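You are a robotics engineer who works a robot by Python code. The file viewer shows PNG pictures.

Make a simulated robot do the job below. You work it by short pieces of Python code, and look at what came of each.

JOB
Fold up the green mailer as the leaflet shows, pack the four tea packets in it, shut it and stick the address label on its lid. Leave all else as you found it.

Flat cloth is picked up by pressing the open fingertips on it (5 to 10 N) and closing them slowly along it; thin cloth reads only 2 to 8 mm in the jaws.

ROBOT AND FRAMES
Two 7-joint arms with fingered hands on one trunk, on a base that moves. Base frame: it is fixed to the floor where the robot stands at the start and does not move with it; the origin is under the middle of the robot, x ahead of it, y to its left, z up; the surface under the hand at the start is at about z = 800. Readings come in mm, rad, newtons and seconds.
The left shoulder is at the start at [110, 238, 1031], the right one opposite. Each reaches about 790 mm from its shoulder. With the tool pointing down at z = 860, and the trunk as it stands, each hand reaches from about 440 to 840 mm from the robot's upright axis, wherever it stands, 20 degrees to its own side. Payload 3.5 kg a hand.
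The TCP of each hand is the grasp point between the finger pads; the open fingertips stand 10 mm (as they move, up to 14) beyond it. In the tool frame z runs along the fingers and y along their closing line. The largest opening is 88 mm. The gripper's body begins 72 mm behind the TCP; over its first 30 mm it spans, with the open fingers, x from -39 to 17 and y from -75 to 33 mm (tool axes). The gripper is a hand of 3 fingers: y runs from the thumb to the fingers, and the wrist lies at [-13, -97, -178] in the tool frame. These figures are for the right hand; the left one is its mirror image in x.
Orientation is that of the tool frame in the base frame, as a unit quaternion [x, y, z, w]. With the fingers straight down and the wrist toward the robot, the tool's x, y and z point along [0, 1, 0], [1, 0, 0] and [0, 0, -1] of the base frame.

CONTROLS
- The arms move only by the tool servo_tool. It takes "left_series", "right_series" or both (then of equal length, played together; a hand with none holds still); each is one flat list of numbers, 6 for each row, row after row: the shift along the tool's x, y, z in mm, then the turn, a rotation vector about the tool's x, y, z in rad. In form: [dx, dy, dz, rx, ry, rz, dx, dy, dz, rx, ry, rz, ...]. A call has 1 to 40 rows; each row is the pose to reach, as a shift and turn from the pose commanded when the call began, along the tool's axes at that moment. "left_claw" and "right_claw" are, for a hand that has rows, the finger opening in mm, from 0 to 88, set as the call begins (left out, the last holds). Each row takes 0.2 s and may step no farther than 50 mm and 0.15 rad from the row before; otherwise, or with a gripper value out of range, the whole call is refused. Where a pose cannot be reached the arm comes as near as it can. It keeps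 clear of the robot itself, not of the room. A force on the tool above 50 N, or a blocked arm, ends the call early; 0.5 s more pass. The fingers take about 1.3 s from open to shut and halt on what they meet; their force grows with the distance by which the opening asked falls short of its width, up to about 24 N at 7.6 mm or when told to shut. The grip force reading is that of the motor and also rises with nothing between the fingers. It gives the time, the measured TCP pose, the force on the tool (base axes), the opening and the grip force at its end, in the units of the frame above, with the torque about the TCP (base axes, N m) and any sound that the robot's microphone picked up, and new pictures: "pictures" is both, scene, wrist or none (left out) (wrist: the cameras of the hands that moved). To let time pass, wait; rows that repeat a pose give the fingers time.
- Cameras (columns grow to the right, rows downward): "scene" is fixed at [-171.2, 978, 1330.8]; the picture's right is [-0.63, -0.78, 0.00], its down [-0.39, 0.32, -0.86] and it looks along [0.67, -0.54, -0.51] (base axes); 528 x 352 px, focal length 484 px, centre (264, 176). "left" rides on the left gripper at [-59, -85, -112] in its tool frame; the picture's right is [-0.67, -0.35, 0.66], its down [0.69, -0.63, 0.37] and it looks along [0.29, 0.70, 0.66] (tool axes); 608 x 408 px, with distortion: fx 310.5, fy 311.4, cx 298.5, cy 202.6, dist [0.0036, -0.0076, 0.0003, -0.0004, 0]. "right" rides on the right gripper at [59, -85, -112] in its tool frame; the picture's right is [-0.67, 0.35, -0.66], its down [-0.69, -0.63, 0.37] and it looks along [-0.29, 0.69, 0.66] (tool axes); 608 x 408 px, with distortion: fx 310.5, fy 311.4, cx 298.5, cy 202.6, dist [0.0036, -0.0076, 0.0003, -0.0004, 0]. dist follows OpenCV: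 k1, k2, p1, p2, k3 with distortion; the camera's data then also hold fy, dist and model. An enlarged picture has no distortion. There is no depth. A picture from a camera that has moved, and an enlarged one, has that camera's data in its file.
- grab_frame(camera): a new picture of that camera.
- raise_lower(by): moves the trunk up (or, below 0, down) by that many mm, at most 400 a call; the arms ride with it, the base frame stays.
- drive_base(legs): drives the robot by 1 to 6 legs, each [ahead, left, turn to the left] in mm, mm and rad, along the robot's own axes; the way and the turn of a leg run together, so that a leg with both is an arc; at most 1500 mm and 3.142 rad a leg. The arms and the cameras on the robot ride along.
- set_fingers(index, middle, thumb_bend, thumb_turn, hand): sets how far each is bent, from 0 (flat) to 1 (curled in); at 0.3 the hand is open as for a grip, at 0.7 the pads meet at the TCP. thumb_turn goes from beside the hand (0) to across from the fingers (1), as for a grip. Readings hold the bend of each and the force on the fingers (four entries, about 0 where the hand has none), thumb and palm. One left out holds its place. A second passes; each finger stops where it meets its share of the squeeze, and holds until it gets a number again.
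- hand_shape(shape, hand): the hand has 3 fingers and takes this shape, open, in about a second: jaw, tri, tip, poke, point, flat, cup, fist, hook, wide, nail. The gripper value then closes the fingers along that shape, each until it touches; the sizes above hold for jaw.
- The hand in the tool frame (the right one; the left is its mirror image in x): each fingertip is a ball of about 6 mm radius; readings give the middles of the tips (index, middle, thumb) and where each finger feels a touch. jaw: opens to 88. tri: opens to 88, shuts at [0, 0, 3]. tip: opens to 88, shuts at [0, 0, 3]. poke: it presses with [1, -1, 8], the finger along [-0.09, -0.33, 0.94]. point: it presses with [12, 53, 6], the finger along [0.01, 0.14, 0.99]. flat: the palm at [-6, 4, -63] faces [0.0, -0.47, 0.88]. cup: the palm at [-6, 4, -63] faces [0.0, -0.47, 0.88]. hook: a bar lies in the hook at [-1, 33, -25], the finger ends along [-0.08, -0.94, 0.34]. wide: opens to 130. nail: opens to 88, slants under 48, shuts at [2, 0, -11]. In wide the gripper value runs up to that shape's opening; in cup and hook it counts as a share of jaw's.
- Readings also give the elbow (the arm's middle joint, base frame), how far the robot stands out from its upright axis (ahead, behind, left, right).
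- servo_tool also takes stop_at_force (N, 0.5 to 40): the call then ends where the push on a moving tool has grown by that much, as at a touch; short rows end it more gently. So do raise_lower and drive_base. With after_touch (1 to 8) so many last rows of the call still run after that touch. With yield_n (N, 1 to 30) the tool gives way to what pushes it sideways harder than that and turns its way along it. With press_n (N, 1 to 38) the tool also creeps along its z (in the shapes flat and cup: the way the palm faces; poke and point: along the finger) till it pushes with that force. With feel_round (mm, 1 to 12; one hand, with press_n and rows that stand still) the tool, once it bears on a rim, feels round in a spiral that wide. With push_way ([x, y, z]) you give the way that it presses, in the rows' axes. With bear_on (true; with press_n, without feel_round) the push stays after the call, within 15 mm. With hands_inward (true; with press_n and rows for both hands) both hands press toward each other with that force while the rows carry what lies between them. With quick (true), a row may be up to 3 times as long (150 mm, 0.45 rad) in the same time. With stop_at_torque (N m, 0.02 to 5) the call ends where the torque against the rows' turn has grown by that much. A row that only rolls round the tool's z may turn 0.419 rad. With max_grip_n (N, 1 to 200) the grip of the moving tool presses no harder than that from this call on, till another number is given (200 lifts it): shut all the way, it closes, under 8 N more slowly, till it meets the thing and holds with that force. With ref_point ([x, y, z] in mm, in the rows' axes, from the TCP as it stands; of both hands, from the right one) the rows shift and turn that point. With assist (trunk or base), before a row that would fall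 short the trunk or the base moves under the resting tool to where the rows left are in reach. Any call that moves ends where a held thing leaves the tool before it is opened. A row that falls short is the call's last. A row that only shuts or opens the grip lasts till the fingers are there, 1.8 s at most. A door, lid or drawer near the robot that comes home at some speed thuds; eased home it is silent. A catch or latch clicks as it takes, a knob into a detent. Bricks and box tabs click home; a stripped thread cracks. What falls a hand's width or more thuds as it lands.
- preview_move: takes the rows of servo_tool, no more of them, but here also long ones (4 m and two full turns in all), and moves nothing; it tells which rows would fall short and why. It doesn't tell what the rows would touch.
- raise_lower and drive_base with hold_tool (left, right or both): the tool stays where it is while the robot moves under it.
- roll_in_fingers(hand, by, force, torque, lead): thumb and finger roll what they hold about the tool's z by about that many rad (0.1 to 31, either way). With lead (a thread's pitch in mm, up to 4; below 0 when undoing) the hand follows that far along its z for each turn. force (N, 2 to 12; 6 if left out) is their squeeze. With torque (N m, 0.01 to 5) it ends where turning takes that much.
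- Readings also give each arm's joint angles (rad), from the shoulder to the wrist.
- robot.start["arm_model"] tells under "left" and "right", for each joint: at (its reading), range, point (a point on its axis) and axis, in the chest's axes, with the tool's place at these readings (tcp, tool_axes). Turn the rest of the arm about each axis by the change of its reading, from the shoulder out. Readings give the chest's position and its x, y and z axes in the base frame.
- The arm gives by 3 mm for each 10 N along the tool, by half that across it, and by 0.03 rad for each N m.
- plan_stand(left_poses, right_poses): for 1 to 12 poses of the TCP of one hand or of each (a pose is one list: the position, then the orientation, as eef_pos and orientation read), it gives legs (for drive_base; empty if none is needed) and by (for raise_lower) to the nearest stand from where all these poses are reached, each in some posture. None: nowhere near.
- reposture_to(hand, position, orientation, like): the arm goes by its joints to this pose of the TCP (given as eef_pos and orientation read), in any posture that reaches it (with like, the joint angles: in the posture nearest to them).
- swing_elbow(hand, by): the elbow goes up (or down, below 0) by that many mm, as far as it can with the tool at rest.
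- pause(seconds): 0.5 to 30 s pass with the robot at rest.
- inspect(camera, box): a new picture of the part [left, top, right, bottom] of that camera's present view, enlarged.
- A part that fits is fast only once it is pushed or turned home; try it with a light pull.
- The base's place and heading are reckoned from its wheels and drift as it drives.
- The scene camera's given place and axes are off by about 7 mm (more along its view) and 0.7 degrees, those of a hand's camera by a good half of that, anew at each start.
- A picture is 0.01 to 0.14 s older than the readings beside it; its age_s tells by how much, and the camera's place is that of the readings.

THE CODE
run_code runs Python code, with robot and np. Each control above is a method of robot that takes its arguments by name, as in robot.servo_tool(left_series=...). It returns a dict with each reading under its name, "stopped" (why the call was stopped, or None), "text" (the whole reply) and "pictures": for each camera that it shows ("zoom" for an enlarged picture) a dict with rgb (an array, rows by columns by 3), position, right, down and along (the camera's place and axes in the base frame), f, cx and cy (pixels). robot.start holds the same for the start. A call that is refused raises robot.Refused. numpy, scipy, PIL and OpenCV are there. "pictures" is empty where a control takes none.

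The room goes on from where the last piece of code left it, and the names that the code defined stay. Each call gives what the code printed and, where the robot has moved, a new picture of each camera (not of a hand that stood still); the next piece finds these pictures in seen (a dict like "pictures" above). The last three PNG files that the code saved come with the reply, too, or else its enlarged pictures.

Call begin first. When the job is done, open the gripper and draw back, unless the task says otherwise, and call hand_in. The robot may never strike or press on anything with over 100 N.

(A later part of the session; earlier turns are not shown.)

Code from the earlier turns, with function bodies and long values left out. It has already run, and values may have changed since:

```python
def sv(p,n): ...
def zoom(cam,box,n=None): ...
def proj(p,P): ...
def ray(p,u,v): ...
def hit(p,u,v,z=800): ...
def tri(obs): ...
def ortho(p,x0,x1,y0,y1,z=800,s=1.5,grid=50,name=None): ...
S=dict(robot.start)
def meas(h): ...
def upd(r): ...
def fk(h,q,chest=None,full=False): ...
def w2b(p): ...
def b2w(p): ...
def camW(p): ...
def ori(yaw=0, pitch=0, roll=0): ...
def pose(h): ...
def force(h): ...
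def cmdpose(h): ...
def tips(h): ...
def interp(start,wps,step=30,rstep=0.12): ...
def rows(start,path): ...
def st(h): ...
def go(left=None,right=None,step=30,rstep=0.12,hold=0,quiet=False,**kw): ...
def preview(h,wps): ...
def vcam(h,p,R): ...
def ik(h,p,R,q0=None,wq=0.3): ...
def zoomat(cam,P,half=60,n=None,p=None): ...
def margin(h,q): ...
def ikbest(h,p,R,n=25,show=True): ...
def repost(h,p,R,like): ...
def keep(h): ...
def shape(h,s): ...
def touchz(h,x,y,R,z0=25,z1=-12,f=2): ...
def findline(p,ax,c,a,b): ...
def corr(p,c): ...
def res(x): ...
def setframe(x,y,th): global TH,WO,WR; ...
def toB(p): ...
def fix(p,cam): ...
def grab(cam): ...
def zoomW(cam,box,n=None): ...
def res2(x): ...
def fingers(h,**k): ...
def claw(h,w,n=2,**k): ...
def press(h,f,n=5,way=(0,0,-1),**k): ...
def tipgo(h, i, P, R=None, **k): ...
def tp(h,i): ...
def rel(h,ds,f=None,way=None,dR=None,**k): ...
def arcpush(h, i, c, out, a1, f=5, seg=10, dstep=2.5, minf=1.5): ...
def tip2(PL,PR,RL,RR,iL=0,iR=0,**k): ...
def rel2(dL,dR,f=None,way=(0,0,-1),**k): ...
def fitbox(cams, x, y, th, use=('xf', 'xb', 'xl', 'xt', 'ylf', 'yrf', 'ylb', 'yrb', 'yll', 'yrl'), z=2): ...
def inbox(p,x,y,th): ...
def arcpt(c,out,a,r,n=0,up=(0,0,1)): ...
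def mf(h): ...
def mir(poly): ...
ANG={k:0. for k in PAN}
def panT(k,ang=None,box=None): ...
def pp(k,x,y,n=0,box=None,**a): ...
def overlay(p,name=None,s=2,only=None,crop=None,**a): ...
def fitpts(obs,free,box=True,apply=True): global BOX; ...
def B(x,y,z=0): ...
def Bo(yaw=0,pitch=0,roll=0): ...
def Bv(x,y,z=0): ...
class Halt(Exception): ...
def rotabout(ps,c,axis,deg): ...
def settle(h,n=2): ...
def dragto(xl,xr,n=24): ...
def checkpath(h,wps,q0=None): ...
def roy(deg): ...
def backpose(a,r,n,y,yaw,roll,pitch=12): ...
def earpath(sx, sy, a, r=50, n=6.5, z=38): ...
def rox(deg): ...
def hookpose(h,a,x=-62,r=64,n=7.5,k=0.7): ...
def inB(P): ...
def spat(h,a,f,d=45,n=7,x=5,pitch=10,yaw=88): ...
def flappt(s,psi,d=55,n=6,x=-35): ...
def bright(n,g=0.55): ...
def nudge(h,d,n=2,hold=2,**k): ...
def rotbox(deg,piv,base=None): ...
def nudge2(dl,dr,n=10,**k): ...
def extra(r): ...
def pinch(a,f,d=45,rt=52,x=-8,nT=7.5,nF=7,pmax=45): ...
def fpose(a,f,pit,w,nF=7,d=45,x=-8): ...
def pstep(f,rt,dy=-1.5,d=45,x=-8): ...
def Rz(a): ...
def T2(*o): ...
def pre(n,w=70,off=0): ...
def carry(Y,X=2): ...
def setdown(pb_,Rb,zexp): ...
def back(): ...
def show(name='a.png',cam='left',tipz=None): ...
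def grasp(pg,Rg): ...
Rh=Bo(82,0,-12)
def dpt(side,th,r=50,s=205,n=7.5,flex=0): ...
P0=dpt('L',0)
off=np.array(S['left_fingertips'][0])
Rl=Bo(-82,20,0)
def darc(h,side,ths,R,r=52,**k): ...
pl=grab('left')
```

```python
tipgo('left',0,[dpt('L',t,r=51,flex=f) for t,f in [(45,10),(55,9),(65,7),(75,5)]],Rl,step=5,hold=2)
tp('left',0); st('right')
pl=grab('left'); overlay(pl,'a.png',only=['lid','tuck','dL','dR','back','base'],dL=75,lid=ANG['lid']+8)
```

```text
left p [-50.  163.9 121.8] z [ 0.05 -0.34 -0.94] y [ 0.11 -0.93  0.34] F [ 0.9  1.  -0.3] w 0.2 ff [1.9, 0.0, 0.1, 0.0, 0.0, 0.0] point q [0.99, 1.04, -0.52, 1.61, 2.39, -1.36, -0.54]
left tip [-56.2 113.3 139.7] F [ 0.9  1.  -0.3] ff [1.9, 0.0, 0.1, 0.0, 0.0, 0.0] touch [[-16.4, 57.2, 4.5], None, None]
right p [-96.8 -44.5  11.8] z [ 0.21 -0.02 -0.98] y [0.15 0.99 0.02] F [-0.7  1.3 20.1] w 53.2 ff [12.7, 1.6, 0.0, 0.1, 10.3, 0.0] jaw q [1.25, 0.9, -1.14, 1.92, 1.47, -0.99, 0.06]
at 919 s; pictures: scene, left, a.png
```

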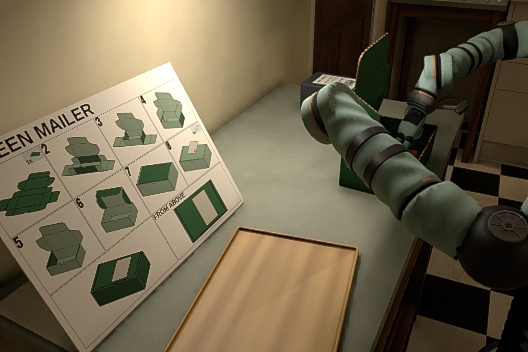

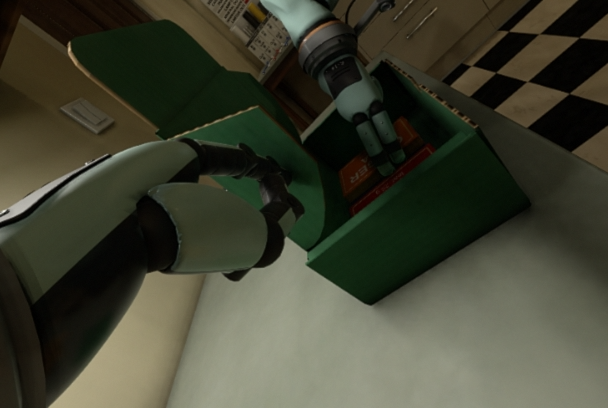

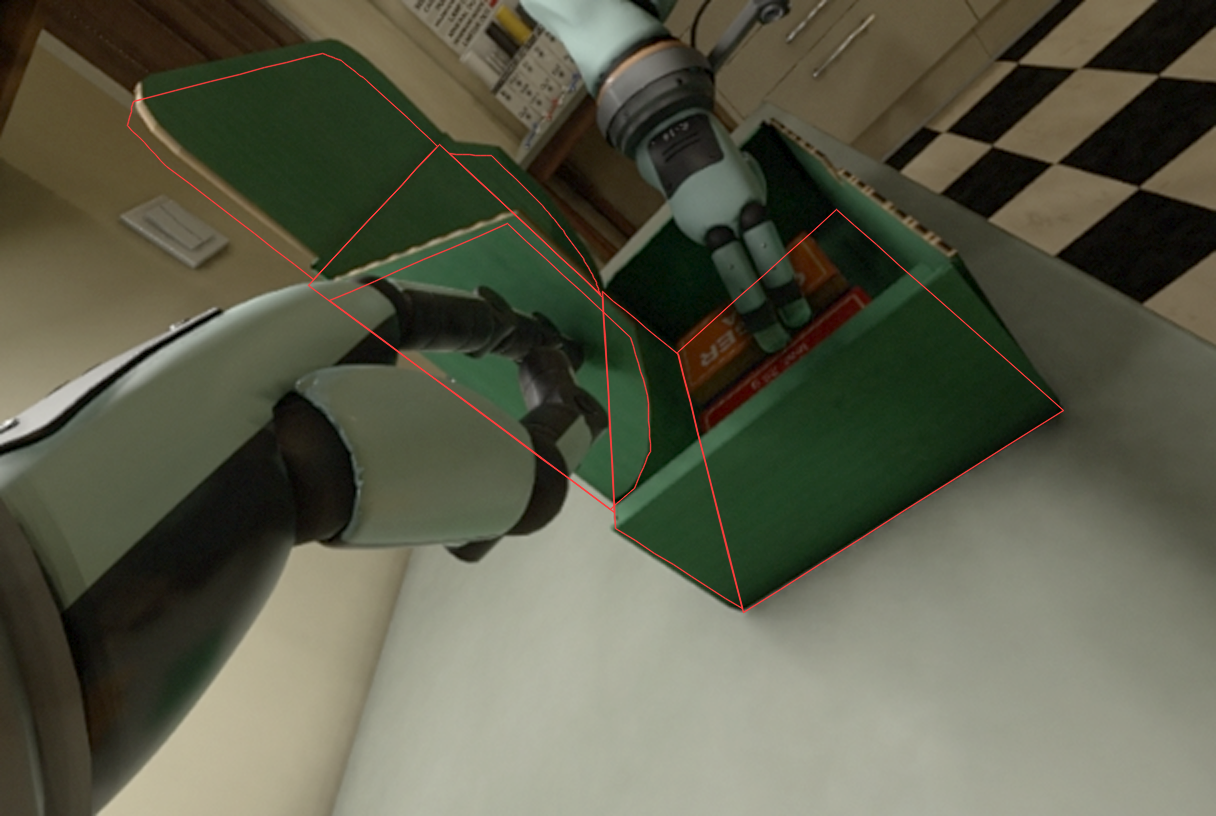

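```python
tipgo('left',0,[dpt('L',t,r=50,flex=f) for t,f in [(85,6),(98,5)]],Rl,step=5,hold=8)
tp('left',0)
pl=grab('left'); overlay(pl,'b.png',only=['lid','tuck','dL','dR','back','base'],dL=98,lid=ANG['lid']+6)
tipgo('left',0,[dpt('L',t,r=50,flex=f) for t,f in [(80,5),(60,3)]]+[B(25,175,150)],Rl,step=8,hold=2)
pl=grab('left'); overlay(pl,'a.png',only=['lid','tuck','dL','dR','back','base'],dL=70,lid=0)
```

```text
left p [-51.7 146.1 118.1] z [ 0.04 -0.35 -0.94] y [ 0.12 -0.93  0.35] F [-0.2  2.1  0.8] w 80.5 ff [1.4, 0.1, 0.0, 0.1, 0.0, 0.0] point q [0.99, 1.02, -0.54, 1.64, 2.34, -1.32, -0.51]
left tip [-57.2  95.7 136. ] F [-0.2  2.1  0.8] ff [1.4, 0.1, 0.0, 0.1, 0.0, 0.0] touch [[-9.0, 58.0, 4.0], None, None]
left p [-46.8 218.6 132.7] z [ 0.04 -0.34 -0.94] y [ 0.11 -0.93  0.34] F [-0.2  0.7 -0.5] w 0.0 ff [0.0, 0.1, 0.0, 0.1, 0.1, 0.0] point q [0.96, 1.12, -0.46, 1.53, 2.54, -1.49, -0.6]
at 925 s; pictures: scene, left, b.png, a.png
```

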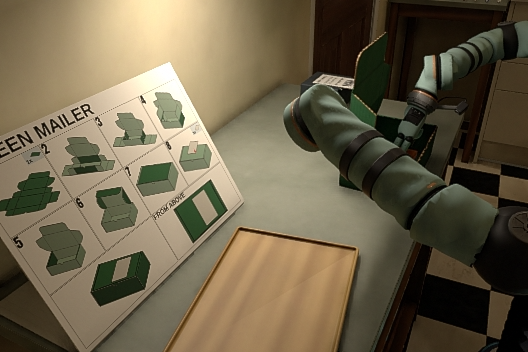

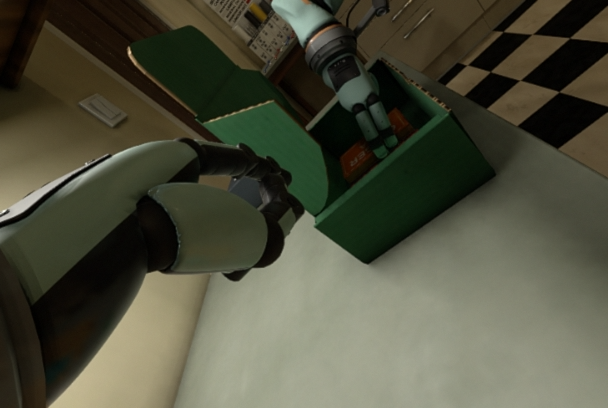

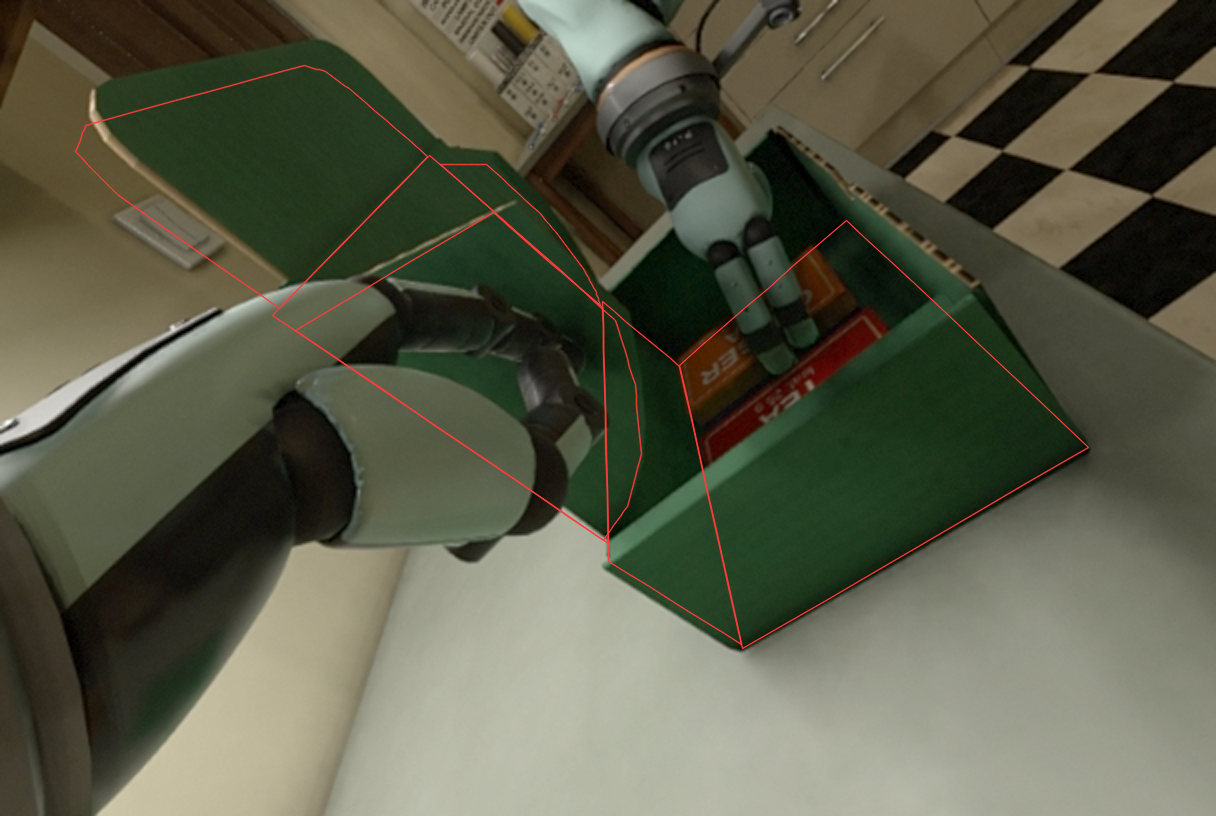

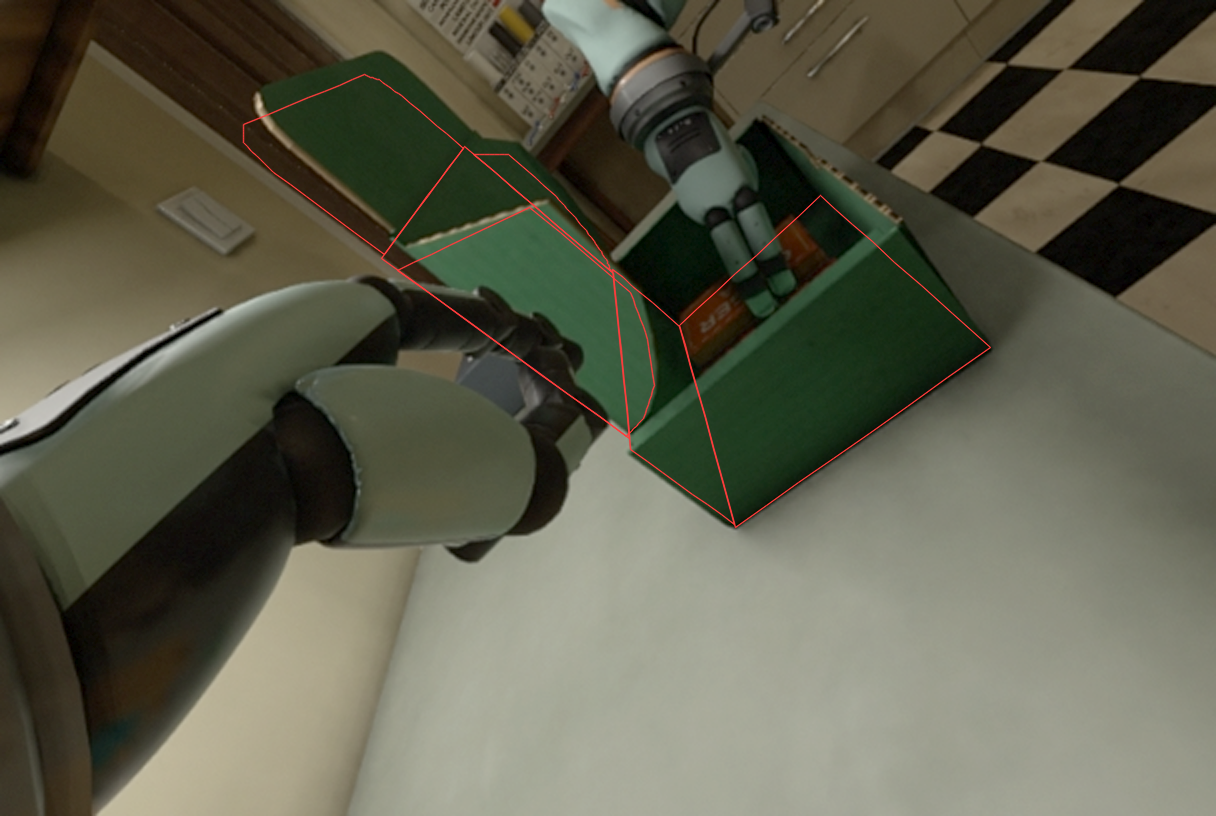

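```python
ANG['dL']=65
fitpts([(pl,2,'dL',247,165.5,548,203),(pl,2,'dL',268,101.5,407,243),(pl,2,'dR',247,-165.5,517,141)],['lid','dL'],box=False)
# right hand out
p,R=pose('right')
go(right=(p+[0,0,4],R),step=2,hold=1,right_claw=66)
go(right=[(B(-15,-42,50),Rh),(B(-20,-45,125),Rh),(B(-45,-190,160),Bo(70,0,0))],step=15)
go(left=(B(-50,200,150),Bo(-80,5,0)),step=25)
shape('left','jaw')
pl=grab('left'); overlay(pl,'a.png'); pr=grab('right'); overlay(pr,'b.png');
```

```text
fit [4.687, 65.617] res [2.5, 1.4, 2.5, 4.2, -0.8, 2.2]
right p [-95.6 -47.7  13.8] z [ 0.2  -0.02 -0.98] y [0.15 0.99 0.01] F [-0.1  0.2  1.5] w 69.2 ff [0.1, 0.0, 0.0, 0.1, 0.1, 0.0] jaw q [1.26, 0.9, -1.14, 1.92, 1.48, -1.0, 0.07]
right p [-127.7 -195.2  160.5] z [ 0. -0. -1.] y [ 0.35  0.94 -0.  ] F [-0.7 -0.6 -0.4] w 69.0 ff [0.0, 0.0, 0.0, 0.0, 0.0, 0.0] jaw q [1.34, 1.48, -0.93, 2.08, 2.23, -1.17, -0.02]
left p [-128.   195.8  151.5] z [ 0.02 -0.09 -1.  ] y [ 0.16 -0.98  0.09] F [-0.5  0.5  0.3] w 0.0 ff [0.1, 0.0, 0.0, 0.0, 0.0, 0.0] point q [0.99, 1.33, -0.53, 1.98, 2.35, -1.4, -0.21]
left jaw [[-5.0, 50.2, 2.4], [9.5, 46.2, 4.2], [-1.9, -46.2, 3.1]] [0.3, 0.34, 0.33, 0.96]
at 933 s; pictures: scene, right, left, a.png, b.png
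```

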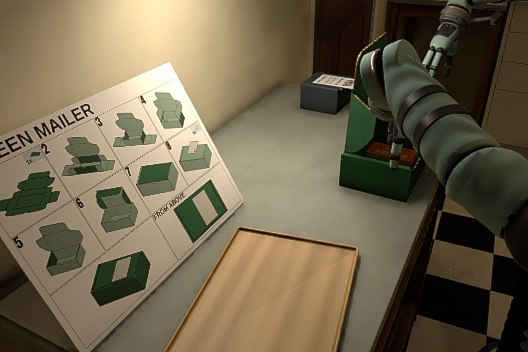

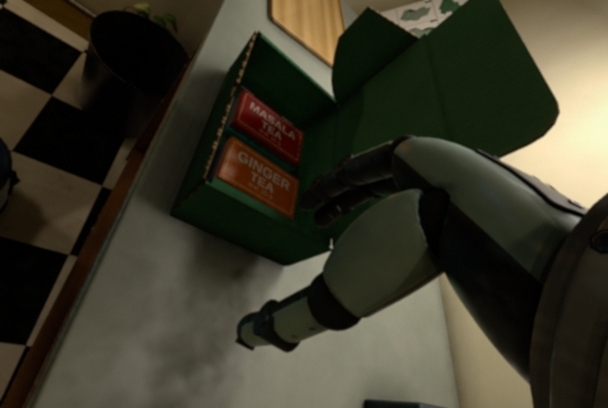

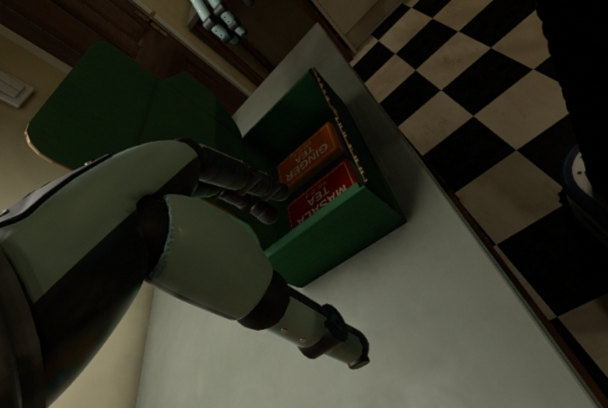

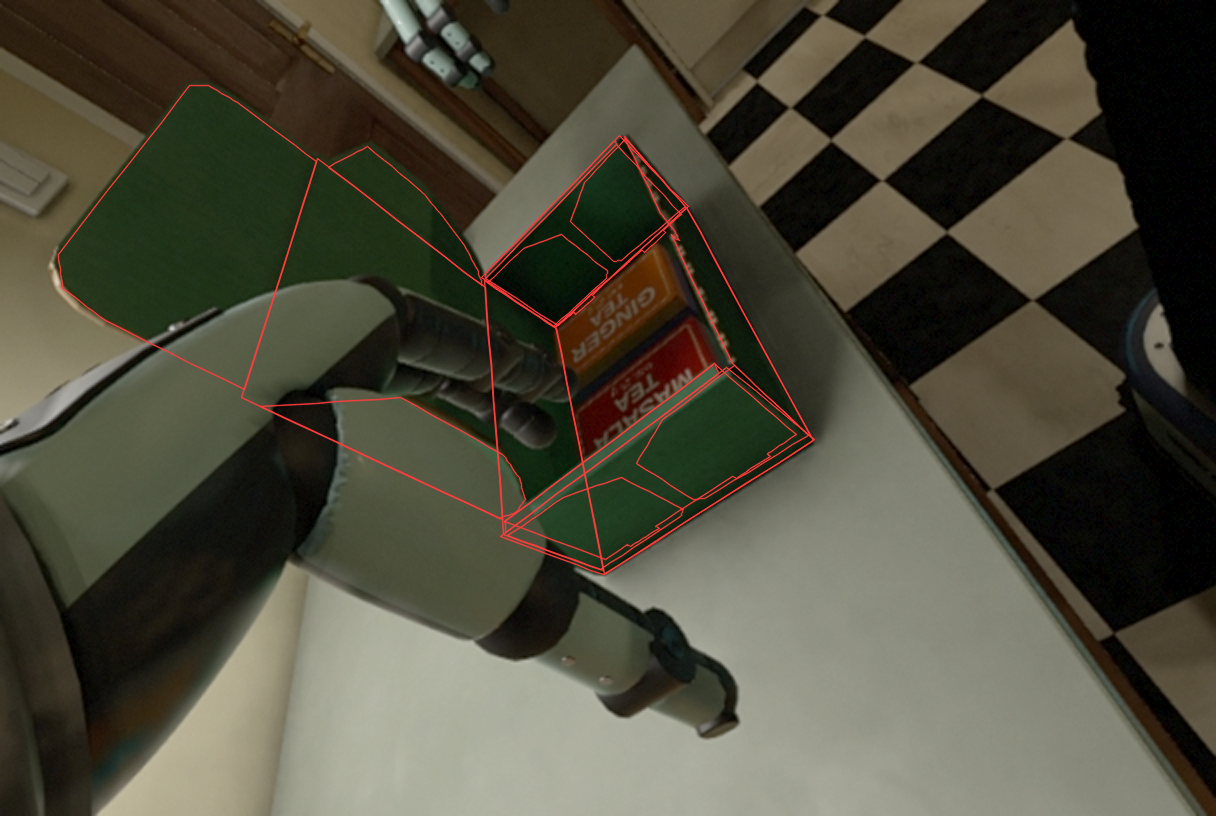

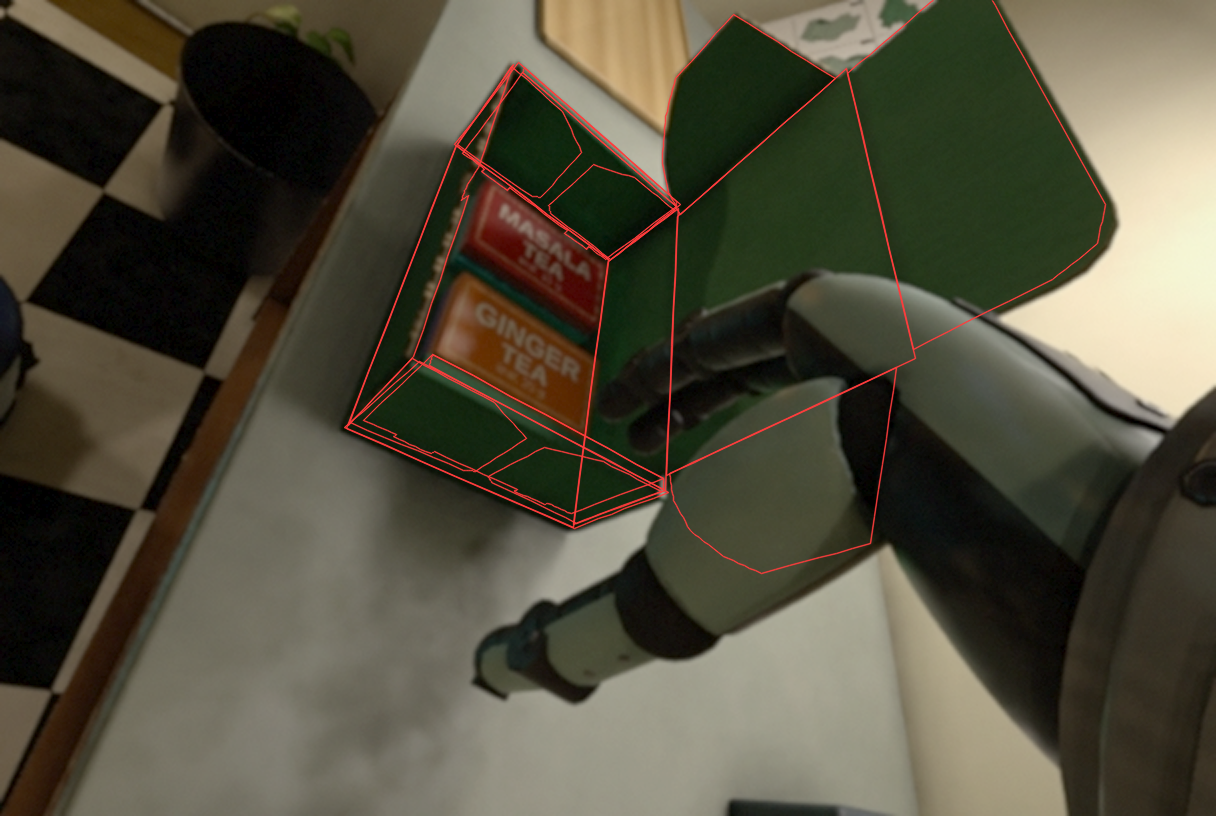

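```python
ANG['lid']=3.0
RhL=Bo(-79,0,16)
wp=[(B(-55,150,140),RhL),(B(-45,50,125),RhL),(B(-16,42,95),RhL),(B(-14,42,45),RhL)]
checkpath('left',wp)
go(left=wp,left_claw=64,max_grip_n=200,step=20,hold=2)
print(np.round(inB(tips('left')),1))
show('a.png','left',tipz=30); zoomat('right',B(-15,30,60),110,'b.png'); bright('b.png')
```

```text
[-133.  145.  140.] e 0.0 m 0.29 [ 1.03  1.22 -0.57  2.23  1.85 -1.35  0.07]
[-124.   45.  125.] e 0.0 m 0.37 [ 1.22  0.89 -0.78  2.14  1.63 -1.47  0.34]
[-95.  36.  95.] e 0.0 m 0.50 [ 1.18  0.82 -0.8   2.01  1.56 -1.42  0.22]
[-93.  36.  45.] e 0.0 m 0.54 [ 1.08  0.78 -0.83  1.98  1.43 -1.34  0.14]
left p [-92.5  34.8  44.2] z [ 0.27  0.05 -0.96] y [ 0.18 -0.98 -0.  ] F [-0.6  0.7 -0.2] w 63.6 ff [0.0, 0.1, 0.0, 0.0, 0.0, 0.0] jaw q [1.13, 0.82, -0.9, 1.99, 1.43, -1.28, 0.17]
[[-10.4   4.1  39.8]
 [  3.7   6.1  43.3]
 [-20.5  79.7  41.9]]
at 937 s; pictures: scene, left, a.png, b.png
```

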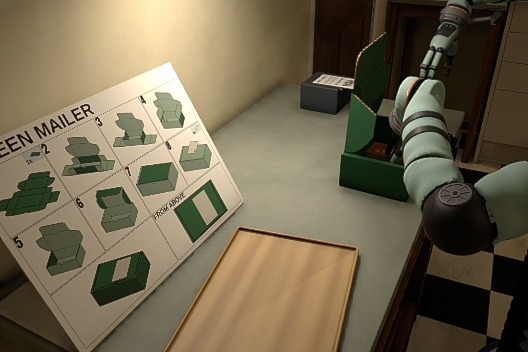

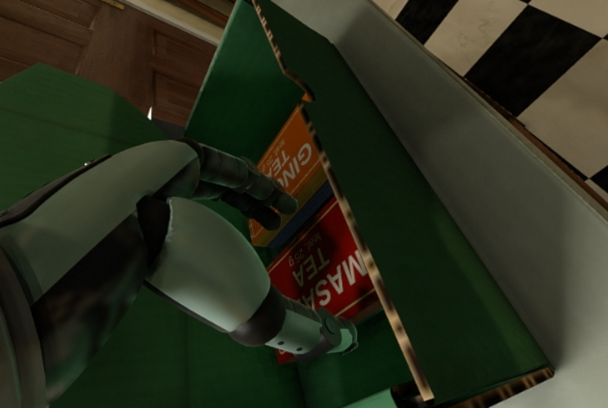

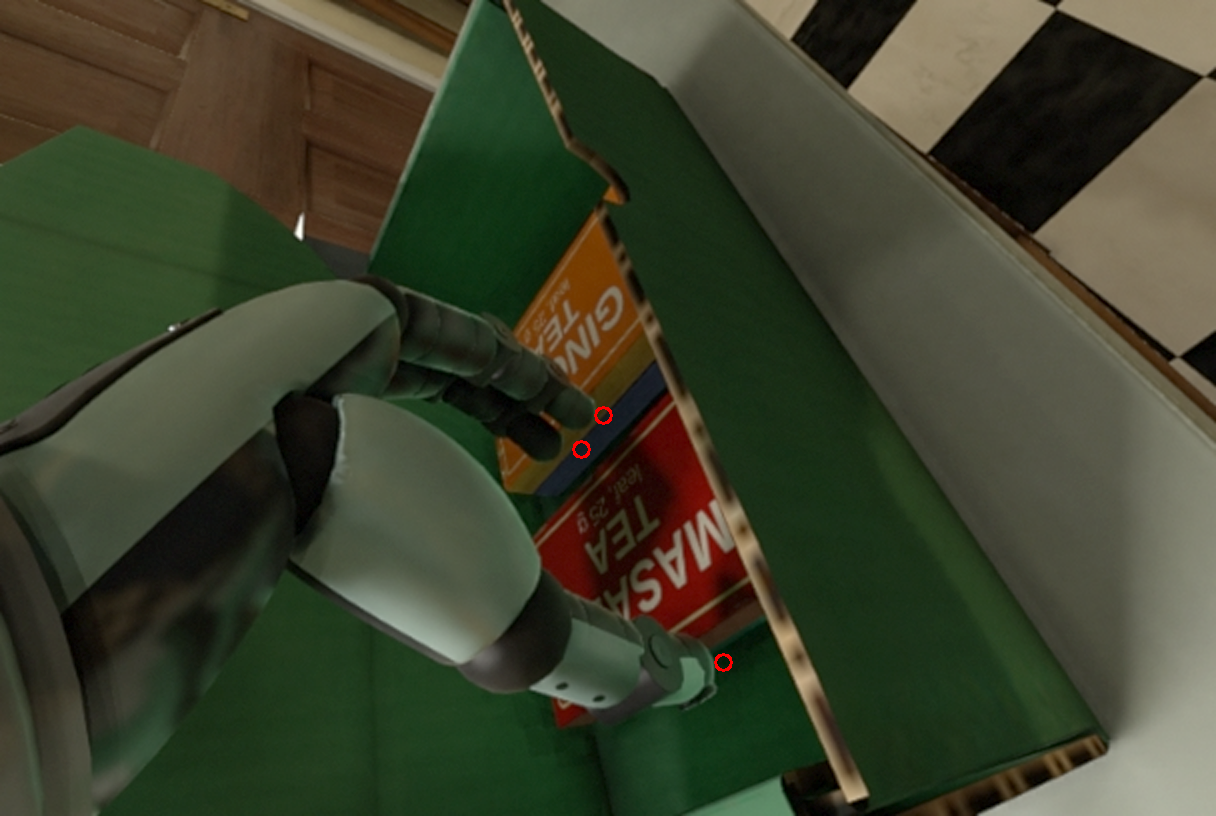

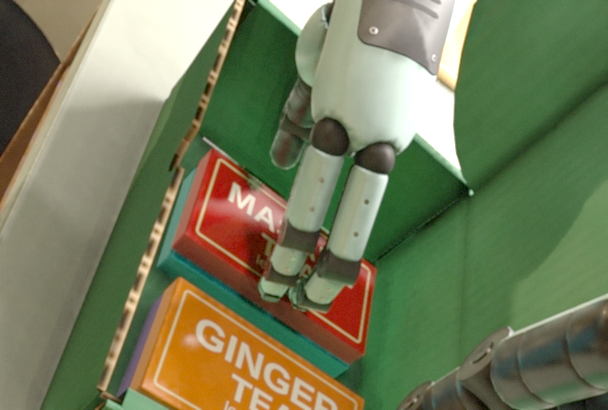

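```python
go(left=(B(-14,40.5,8),RhL),step=3,stop_at_force=4)
print(np.round(inB(tips('left')),1))
assert pose('left')[0][2]<17.5
press('left',18,5,bear_on=True)
shape('right','point')
Rr=Bo(82,20,0); offR=np.array(S['right_fingertips'][0])
P0=dpt('R',0)
wp=[(B(-20,-270,150),Bo(78,10,0)),(P0+Bv(10,-55,5)-Rr@offR,Rr),(P0+Bv(9,-3,0)-Rr@offR,Rr)]
checkpath('right',wp)
go(right=wp,step=20,hold=2)
tp('right',0); print(np.round(inB(tips('right')),1))
pr=grab('right'); overlay(pr,'a.png',only=['lid','tuck','dL','dR','back','base']);
```

```text
STOPPED: stopped in row 13 (left hand): the force on the tool changed by as much as was asked; the commanded pose now lies on the row's line, as far along as the tool got
left p [-94.   33.9  14.4] z [ 0.27  0.05 -0.96] y [ 0.18 -0.98 -0.  ] F [-0.3  0.5  0.6] w 63.6 ff [0.6, 0.0, 0.0, 0.0, 0.0, 0.1] jaw q [1.08, 0.79, -0.92, 1.96, 1.35, -1.23, 0.12]
[[-11.1   1.4   9.9]
 [  2.2   5.1  13.5]
 [-22.   78.7  12.1]]
left p [-94.4  34.1  12.8] z [ 0.27  0.03 -0.96] y [ 0.18 -0.98  0.02] F [ 0.2  1.9 18.2] w 63.8 ff [14.4, 0.1, 0.0, 0.1, 3.5, 0.1] jaw q [1.06, 0.79, -0.92, 1.96, 1.34, -1.2, 0.11]
[[-90.7, -4.4, 9.1], [-78.0, -0.8, 12.6], [-99.7, 72.9, 10.8]]
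right point [[11.2, 54.8, -1.2], [-8.2, -7.0, -44.9], [16.1, 28.3, -24.0]] [0.27, 0.98, 1.0, 0.58]
[-104. -276.  150.] e 0.0 m 0.22 [ 1.04  1.54 -0.75  1.79  2.64 -1.25 -0.65]
[   6. -266.  122.] e 0.0 m 0.10 [ 1.2   1.12 -0.79  1.15  2.76 -1.53 -0.85]
[   5. -214.  117.] e 0.0 m 0.21 [ 1.21  1.07 -0.81  1.26  2.65 -1.38 -0.8 ]
right p [   4.3 -214.   117.6] z [ 0.05  0.34 -0.94] y [0.14 0.93 0.34] F [ 0.1  0.2 -0.1] w 0.0 ff [0.0, 0.1, 0.0, 0.1, 0.0, 0.0] point q [1.11, 1.0, -0.59, 1.28, 2.52, -1.49, -0.68]
right tip [   0.4 -162.8  136.1] F [ 0.1  0.2 -0.1] ff [0.0, 0.1, 0.0, 0.1, 0.0, 0.0] touch [[7.1, 34.8, 8.3], [-10.1, 29.6, 2.9], [0.6, -34.9, 6.5]]
[[  82.5 -155.6  136.1]
 [  92.5 -229.7  161.1]
 [  74.6 -187.3  148.1]]
at 947 s; pictures: scene, right, left, a.png
```

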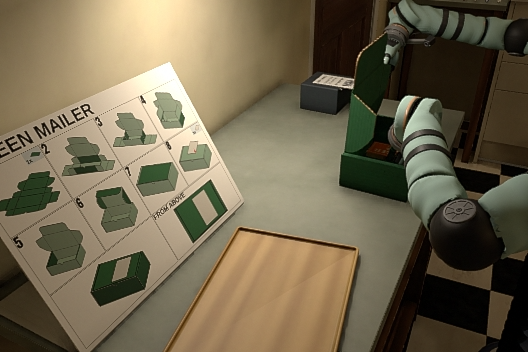

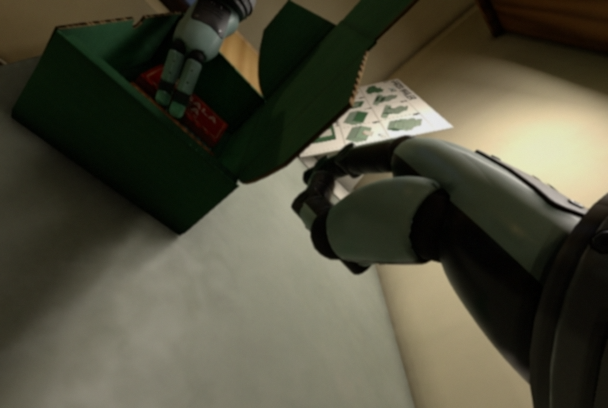

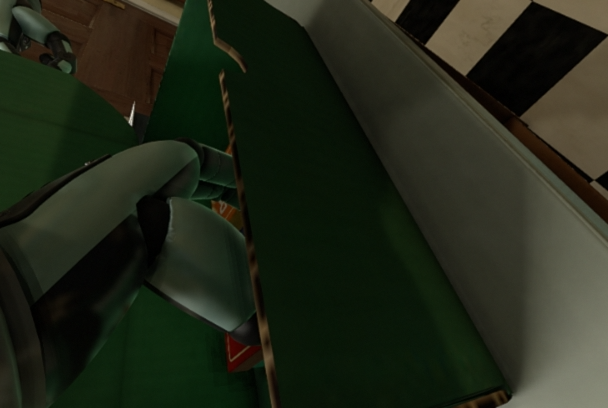

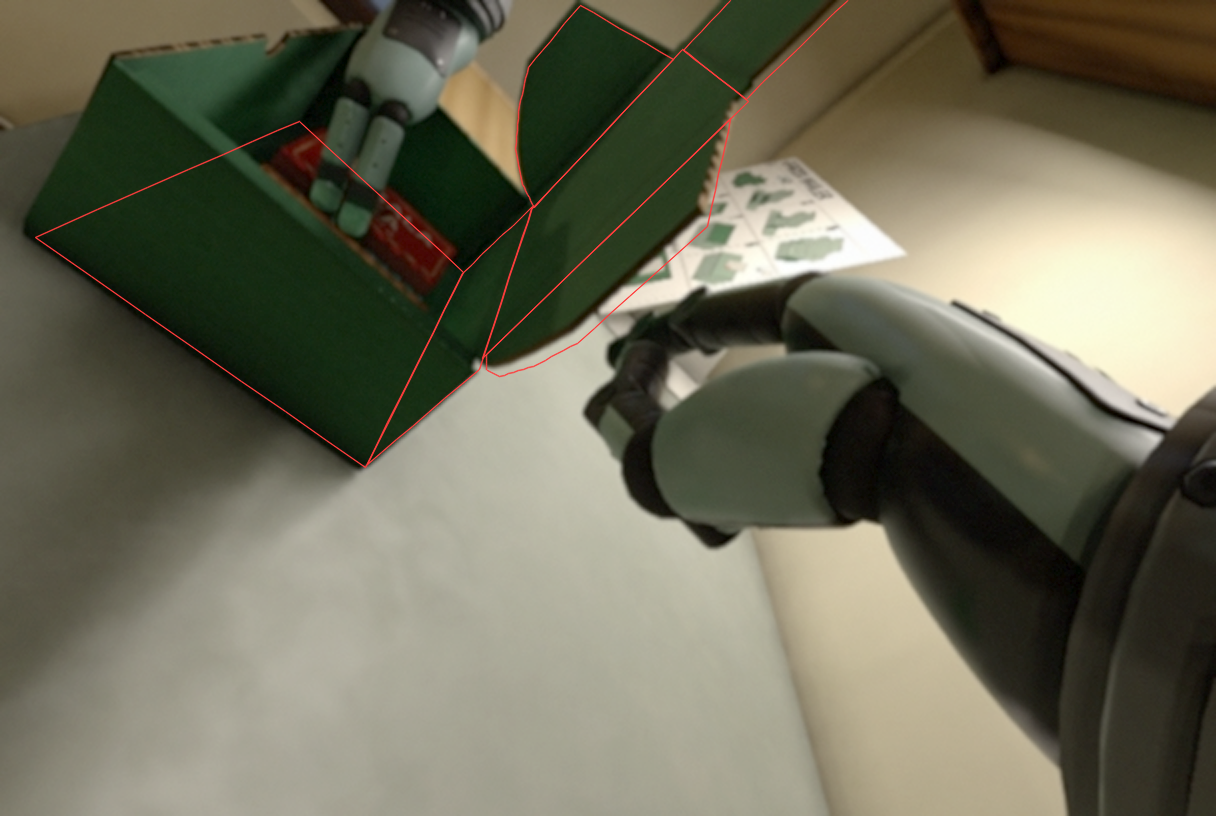

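```python
tipgo('right',0,[dpt('R',t,r=53,flex=f) for t,f in [(0,0),(10,3),(20,6),(30,8),(45,8)]],Rr,step=5,hold=2)
tp('right',0); st('left')
pr=grab('right'); overlay(pr,'a.png',only=['lid','tuck','dL','dR','back','base'],dR=40,lid=14)
zoomat('scene',B(20,60,140),75,'b.png'); bright('b.png')
```

```text
right p [ -49.4 -201.8  111.1] z [ 0.06  0.33 -0.94] y [0.15 0.93 0.34] F [ 1.6 -0.7 -0.3] w 0.0 ff [2.3, 0.0, 0.1, 0.0, 0.0, 0.0] point q [0.95, 1.11, -0.54, 1.6, 2.45, -1.34, -0.62]
right tip [ -53.3 -151.5  128.7] F [ 1.6 -0.7 -0.3] ff [2.3, 0.0, 0.1, 0.0, 0.0, 0.0] touch [[16.1, 56.1, 4.3], None, None]
left p [-93.9  34.4  13. ] z [ 0.27  0.03 -0.96] y [ 0.17 -0.98  0.02] F [ 2.1  4.  18.4] w 63.2 ff [15.4, 0.1, 0.0, 0.0, 2.6, 0.0] jaw q [1.06, 0.79, -0.92, 1.96, 1.34, -1.2, 0.11]
at 951 s; pictures: scene, right, a.png, b.png
```

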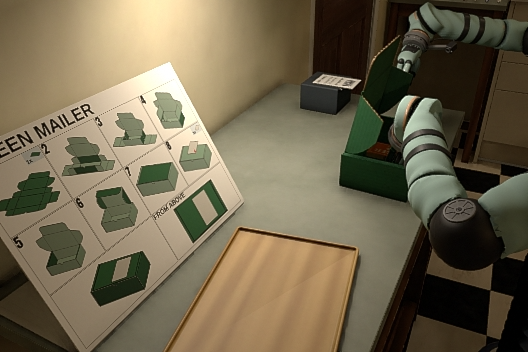

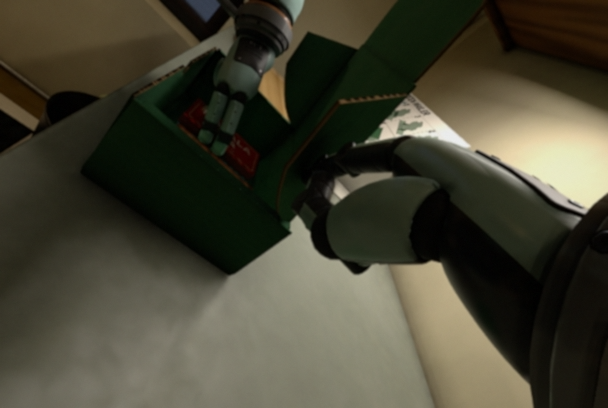

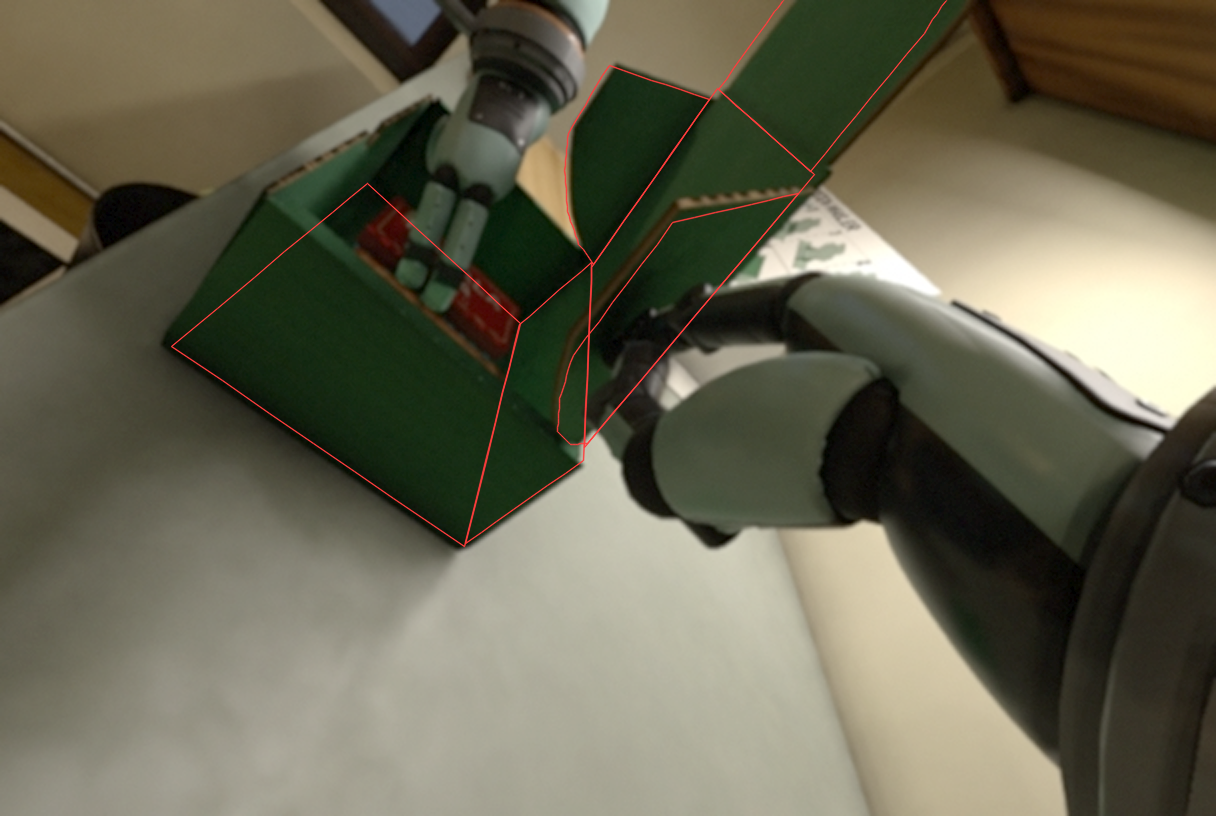

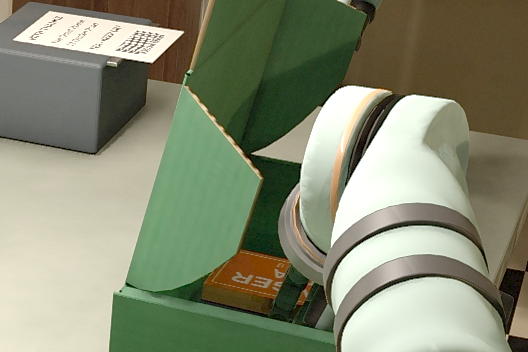

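```python
tipgo('right',0,[dpt('R',t,r=51,flex=f) for t,f in [(55,7),(65,5),(75,4),(85,3),(96,2)]],Rr,step=5,hold=8)
tp('right',0)
pr=grab('right'); overlay(pr,'b.png',only=['lid','tuck','dL','dR','back','base'],dR=98,lid=7)
tipgo('right',0,[dpt('R',t,r=50,flex=f) for t,f in [(80,2),(60,2)]]+[B(15,-180,150)],Rr,step=8,hold=2)
pr=grab('right'); overlay(pr,'a.png',only=['lid','tuck','dL','dR','back','base'],dR=66,lid=6)
```

```text
right p [ -65.4 -160.7  115.6] z [ 0.05  0.35 -0.94] y [0.14 0.93 0.35] F [ 0.4 -1.1  0.7] w 0.0 ff [1.5, 0.0, 0.0, 0.1, 0.0, 0.1] point q [0.97, 1.08, -0.57, 1.7, 2.36, -1.25, -0.53]
right tip [ -70.  -109.4  133.3] F [ 0.4 -1.1  0.7] ff [1.5, 0.0, 0.0, 0.1, 0.0, 0.1] touch [[8.3, 57.6, 4.0], None, None]
right p [ -61.2 -236.   134.1] z [ 0.06  0.33 -0.94] y [0.14 0.93 0.34] F [-0.1  0.  -0.3] w 0.0 ff [0.0, 0.0, 0.0, 0.0, 0.0, 0.1] point q [0.92, 1.2, -0.47, 1.61, 2.55, -1.41, -0.62]
at 958 s; pictures: scene, right, b.png, a.png
```

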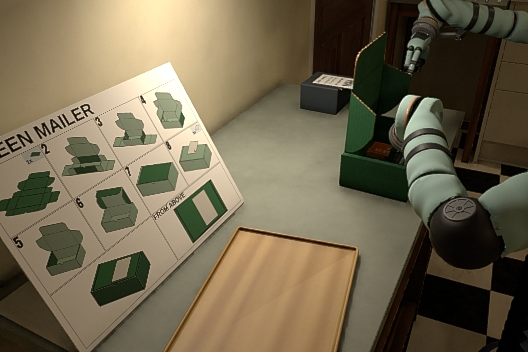

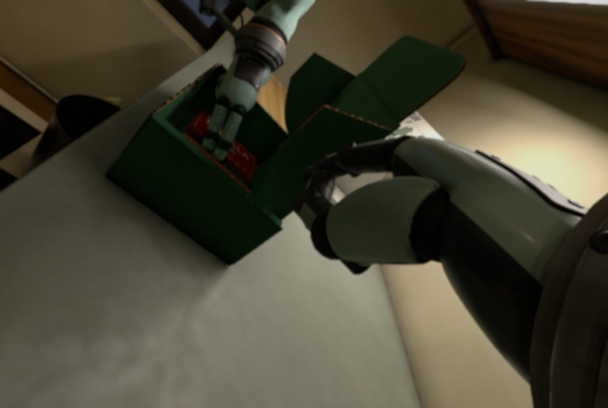

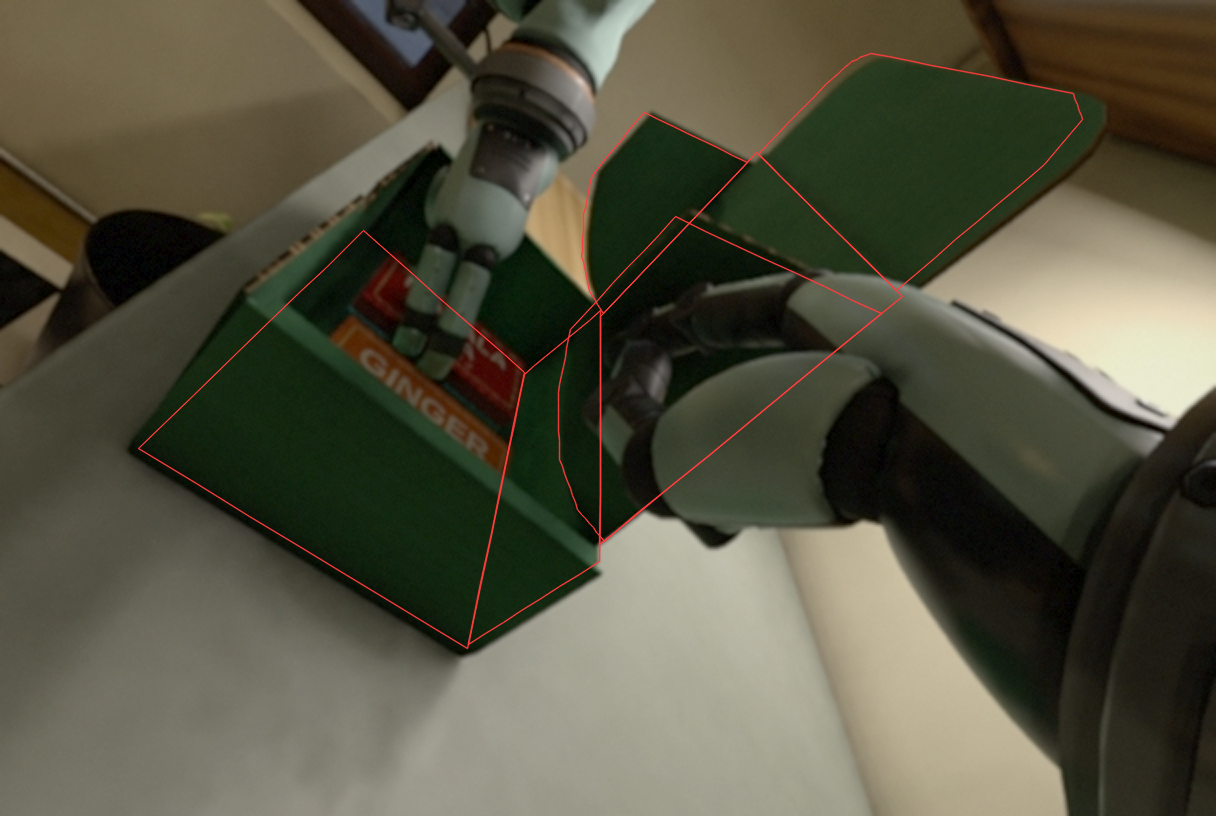

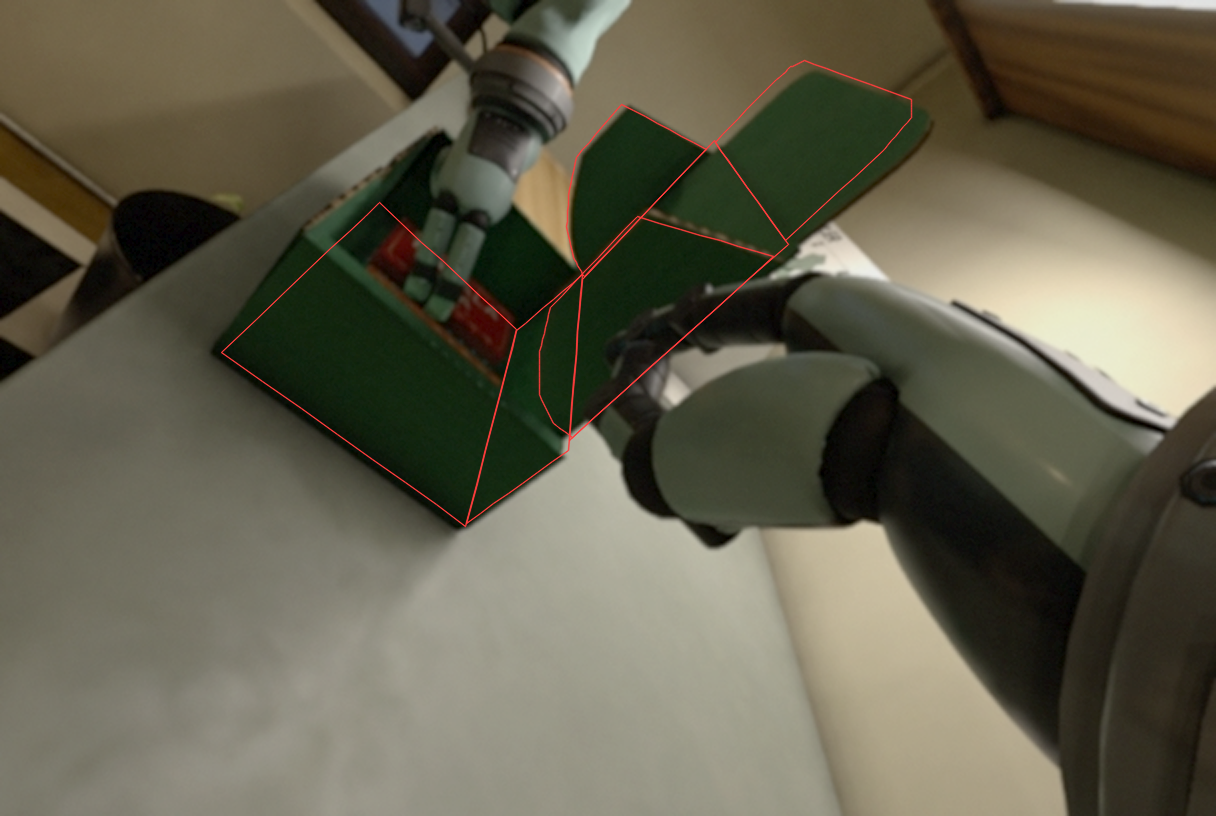

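```python
ANG['dR']=66
fitpts([(pr,2,'base',-69,-112,211,351),(pr,2,'base',69,-112,461,529),(pr,2,'dR',247,-165.5,651,211),(pr,2,'dL',247,165.5,627,108),(pr,2,'lid',275.2,-101.5,797,243)],['lid','dR'],apply=False)
ANG.update(lid=3.5,dR=68)
def tuckpose(th,lid,lead=0,r=45,Y=-62,a=45,back=0):
    R,t=panT('tuck',{**ANG,'tuck':th+lead,'lid':lid}); a=np.radians(a)
    y=-R[:,2]; z=-np.cos(a)*R[:,0]+np.sin(a)*R[:,1]; Rt=np.c_[np.cross(y,z),y,z]
    return pp('tuck',275.2+r,Y,0,tuck=th,lid=lid)-z*(3+back),Rt
path=[(B(-10,-230,200),Bo(50,10,15)),tuckpose(0,3.5,back=75),tuckpose(0,3.5)]+[tuckpose(t,2,5) for t in (20,40,60,80,100)]
checkpath('right',path)
for p,R in path: print(np.round(inB(p+R@np.array([-13,-97,-178]))),np.round(inB(p+R@np.array([59,-85,-112]))))
```

```text
fit [-82.183, -8.393, -0.023, 3.294, 66.744] res [0.5, -1.0, -0.6, -1.3, -2.6, 1.5, 0.5, -1.4, -1.2, 4.1]
[ -93. -236.  200.] e 0.0 m 0.47 [ 1.03  1.47 -0.55  1.87  2.39 -1.19  0.11]
[ -22. -124.  307.] e 0.0 m 0.63 [ 1.42  1.24 -0.7   1.88  1.76 -1.15  1.62]
[-19. -71. 254.] e 0.0 m 0.59 [ 1.38  1.08 -0.77  1.93  1.5  -1.13  1.77]
[-31. -71. 251.] e 0.0 m 0.37 [ 1.12  1.03 -0.62  2.14  0.91 -1.    1.79]
[-44. -71. 243.] e 0.0 m 0.28 [ 0.86  0.91 -0.53  2.24  0.37 -0.82  1.69]
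[-55. -71. 230.] e 0.0 m 0.32 [ 0.62  0.7  -0.44  2.19 -0.17 -0.43  1.48]
[-60. -70. 214.] e 0.0 m 0.50 [ 0.45  0.39 -0.27  2.02 -0.47  0.18  1.01]
[-60. -70. 198.] e 0.0 m 0.64 [ 0.46  0.24 -0.19  1.76 -0.58  0.78  0.51]
[ -45. -363.  349.] [ -99. -293.  307.]
[ -43. -252.  419.] [ -31. -155.  424.]
[ -40. -199.  366.] [ -29. -102.  371.]
[ -88. -199.  313.] [ -79. -102.  322.]
[-115. -199.  253.] [-110. -102.  265.]
[-120. -199.  188.] [-119. -102.  201.]
[-102. -199.  125.] [-105. -102.  138.]
[ -64. -199.   72.] [ -71. -102.   83.]
at 958 s; pictures: none, as the robot has not moved
```

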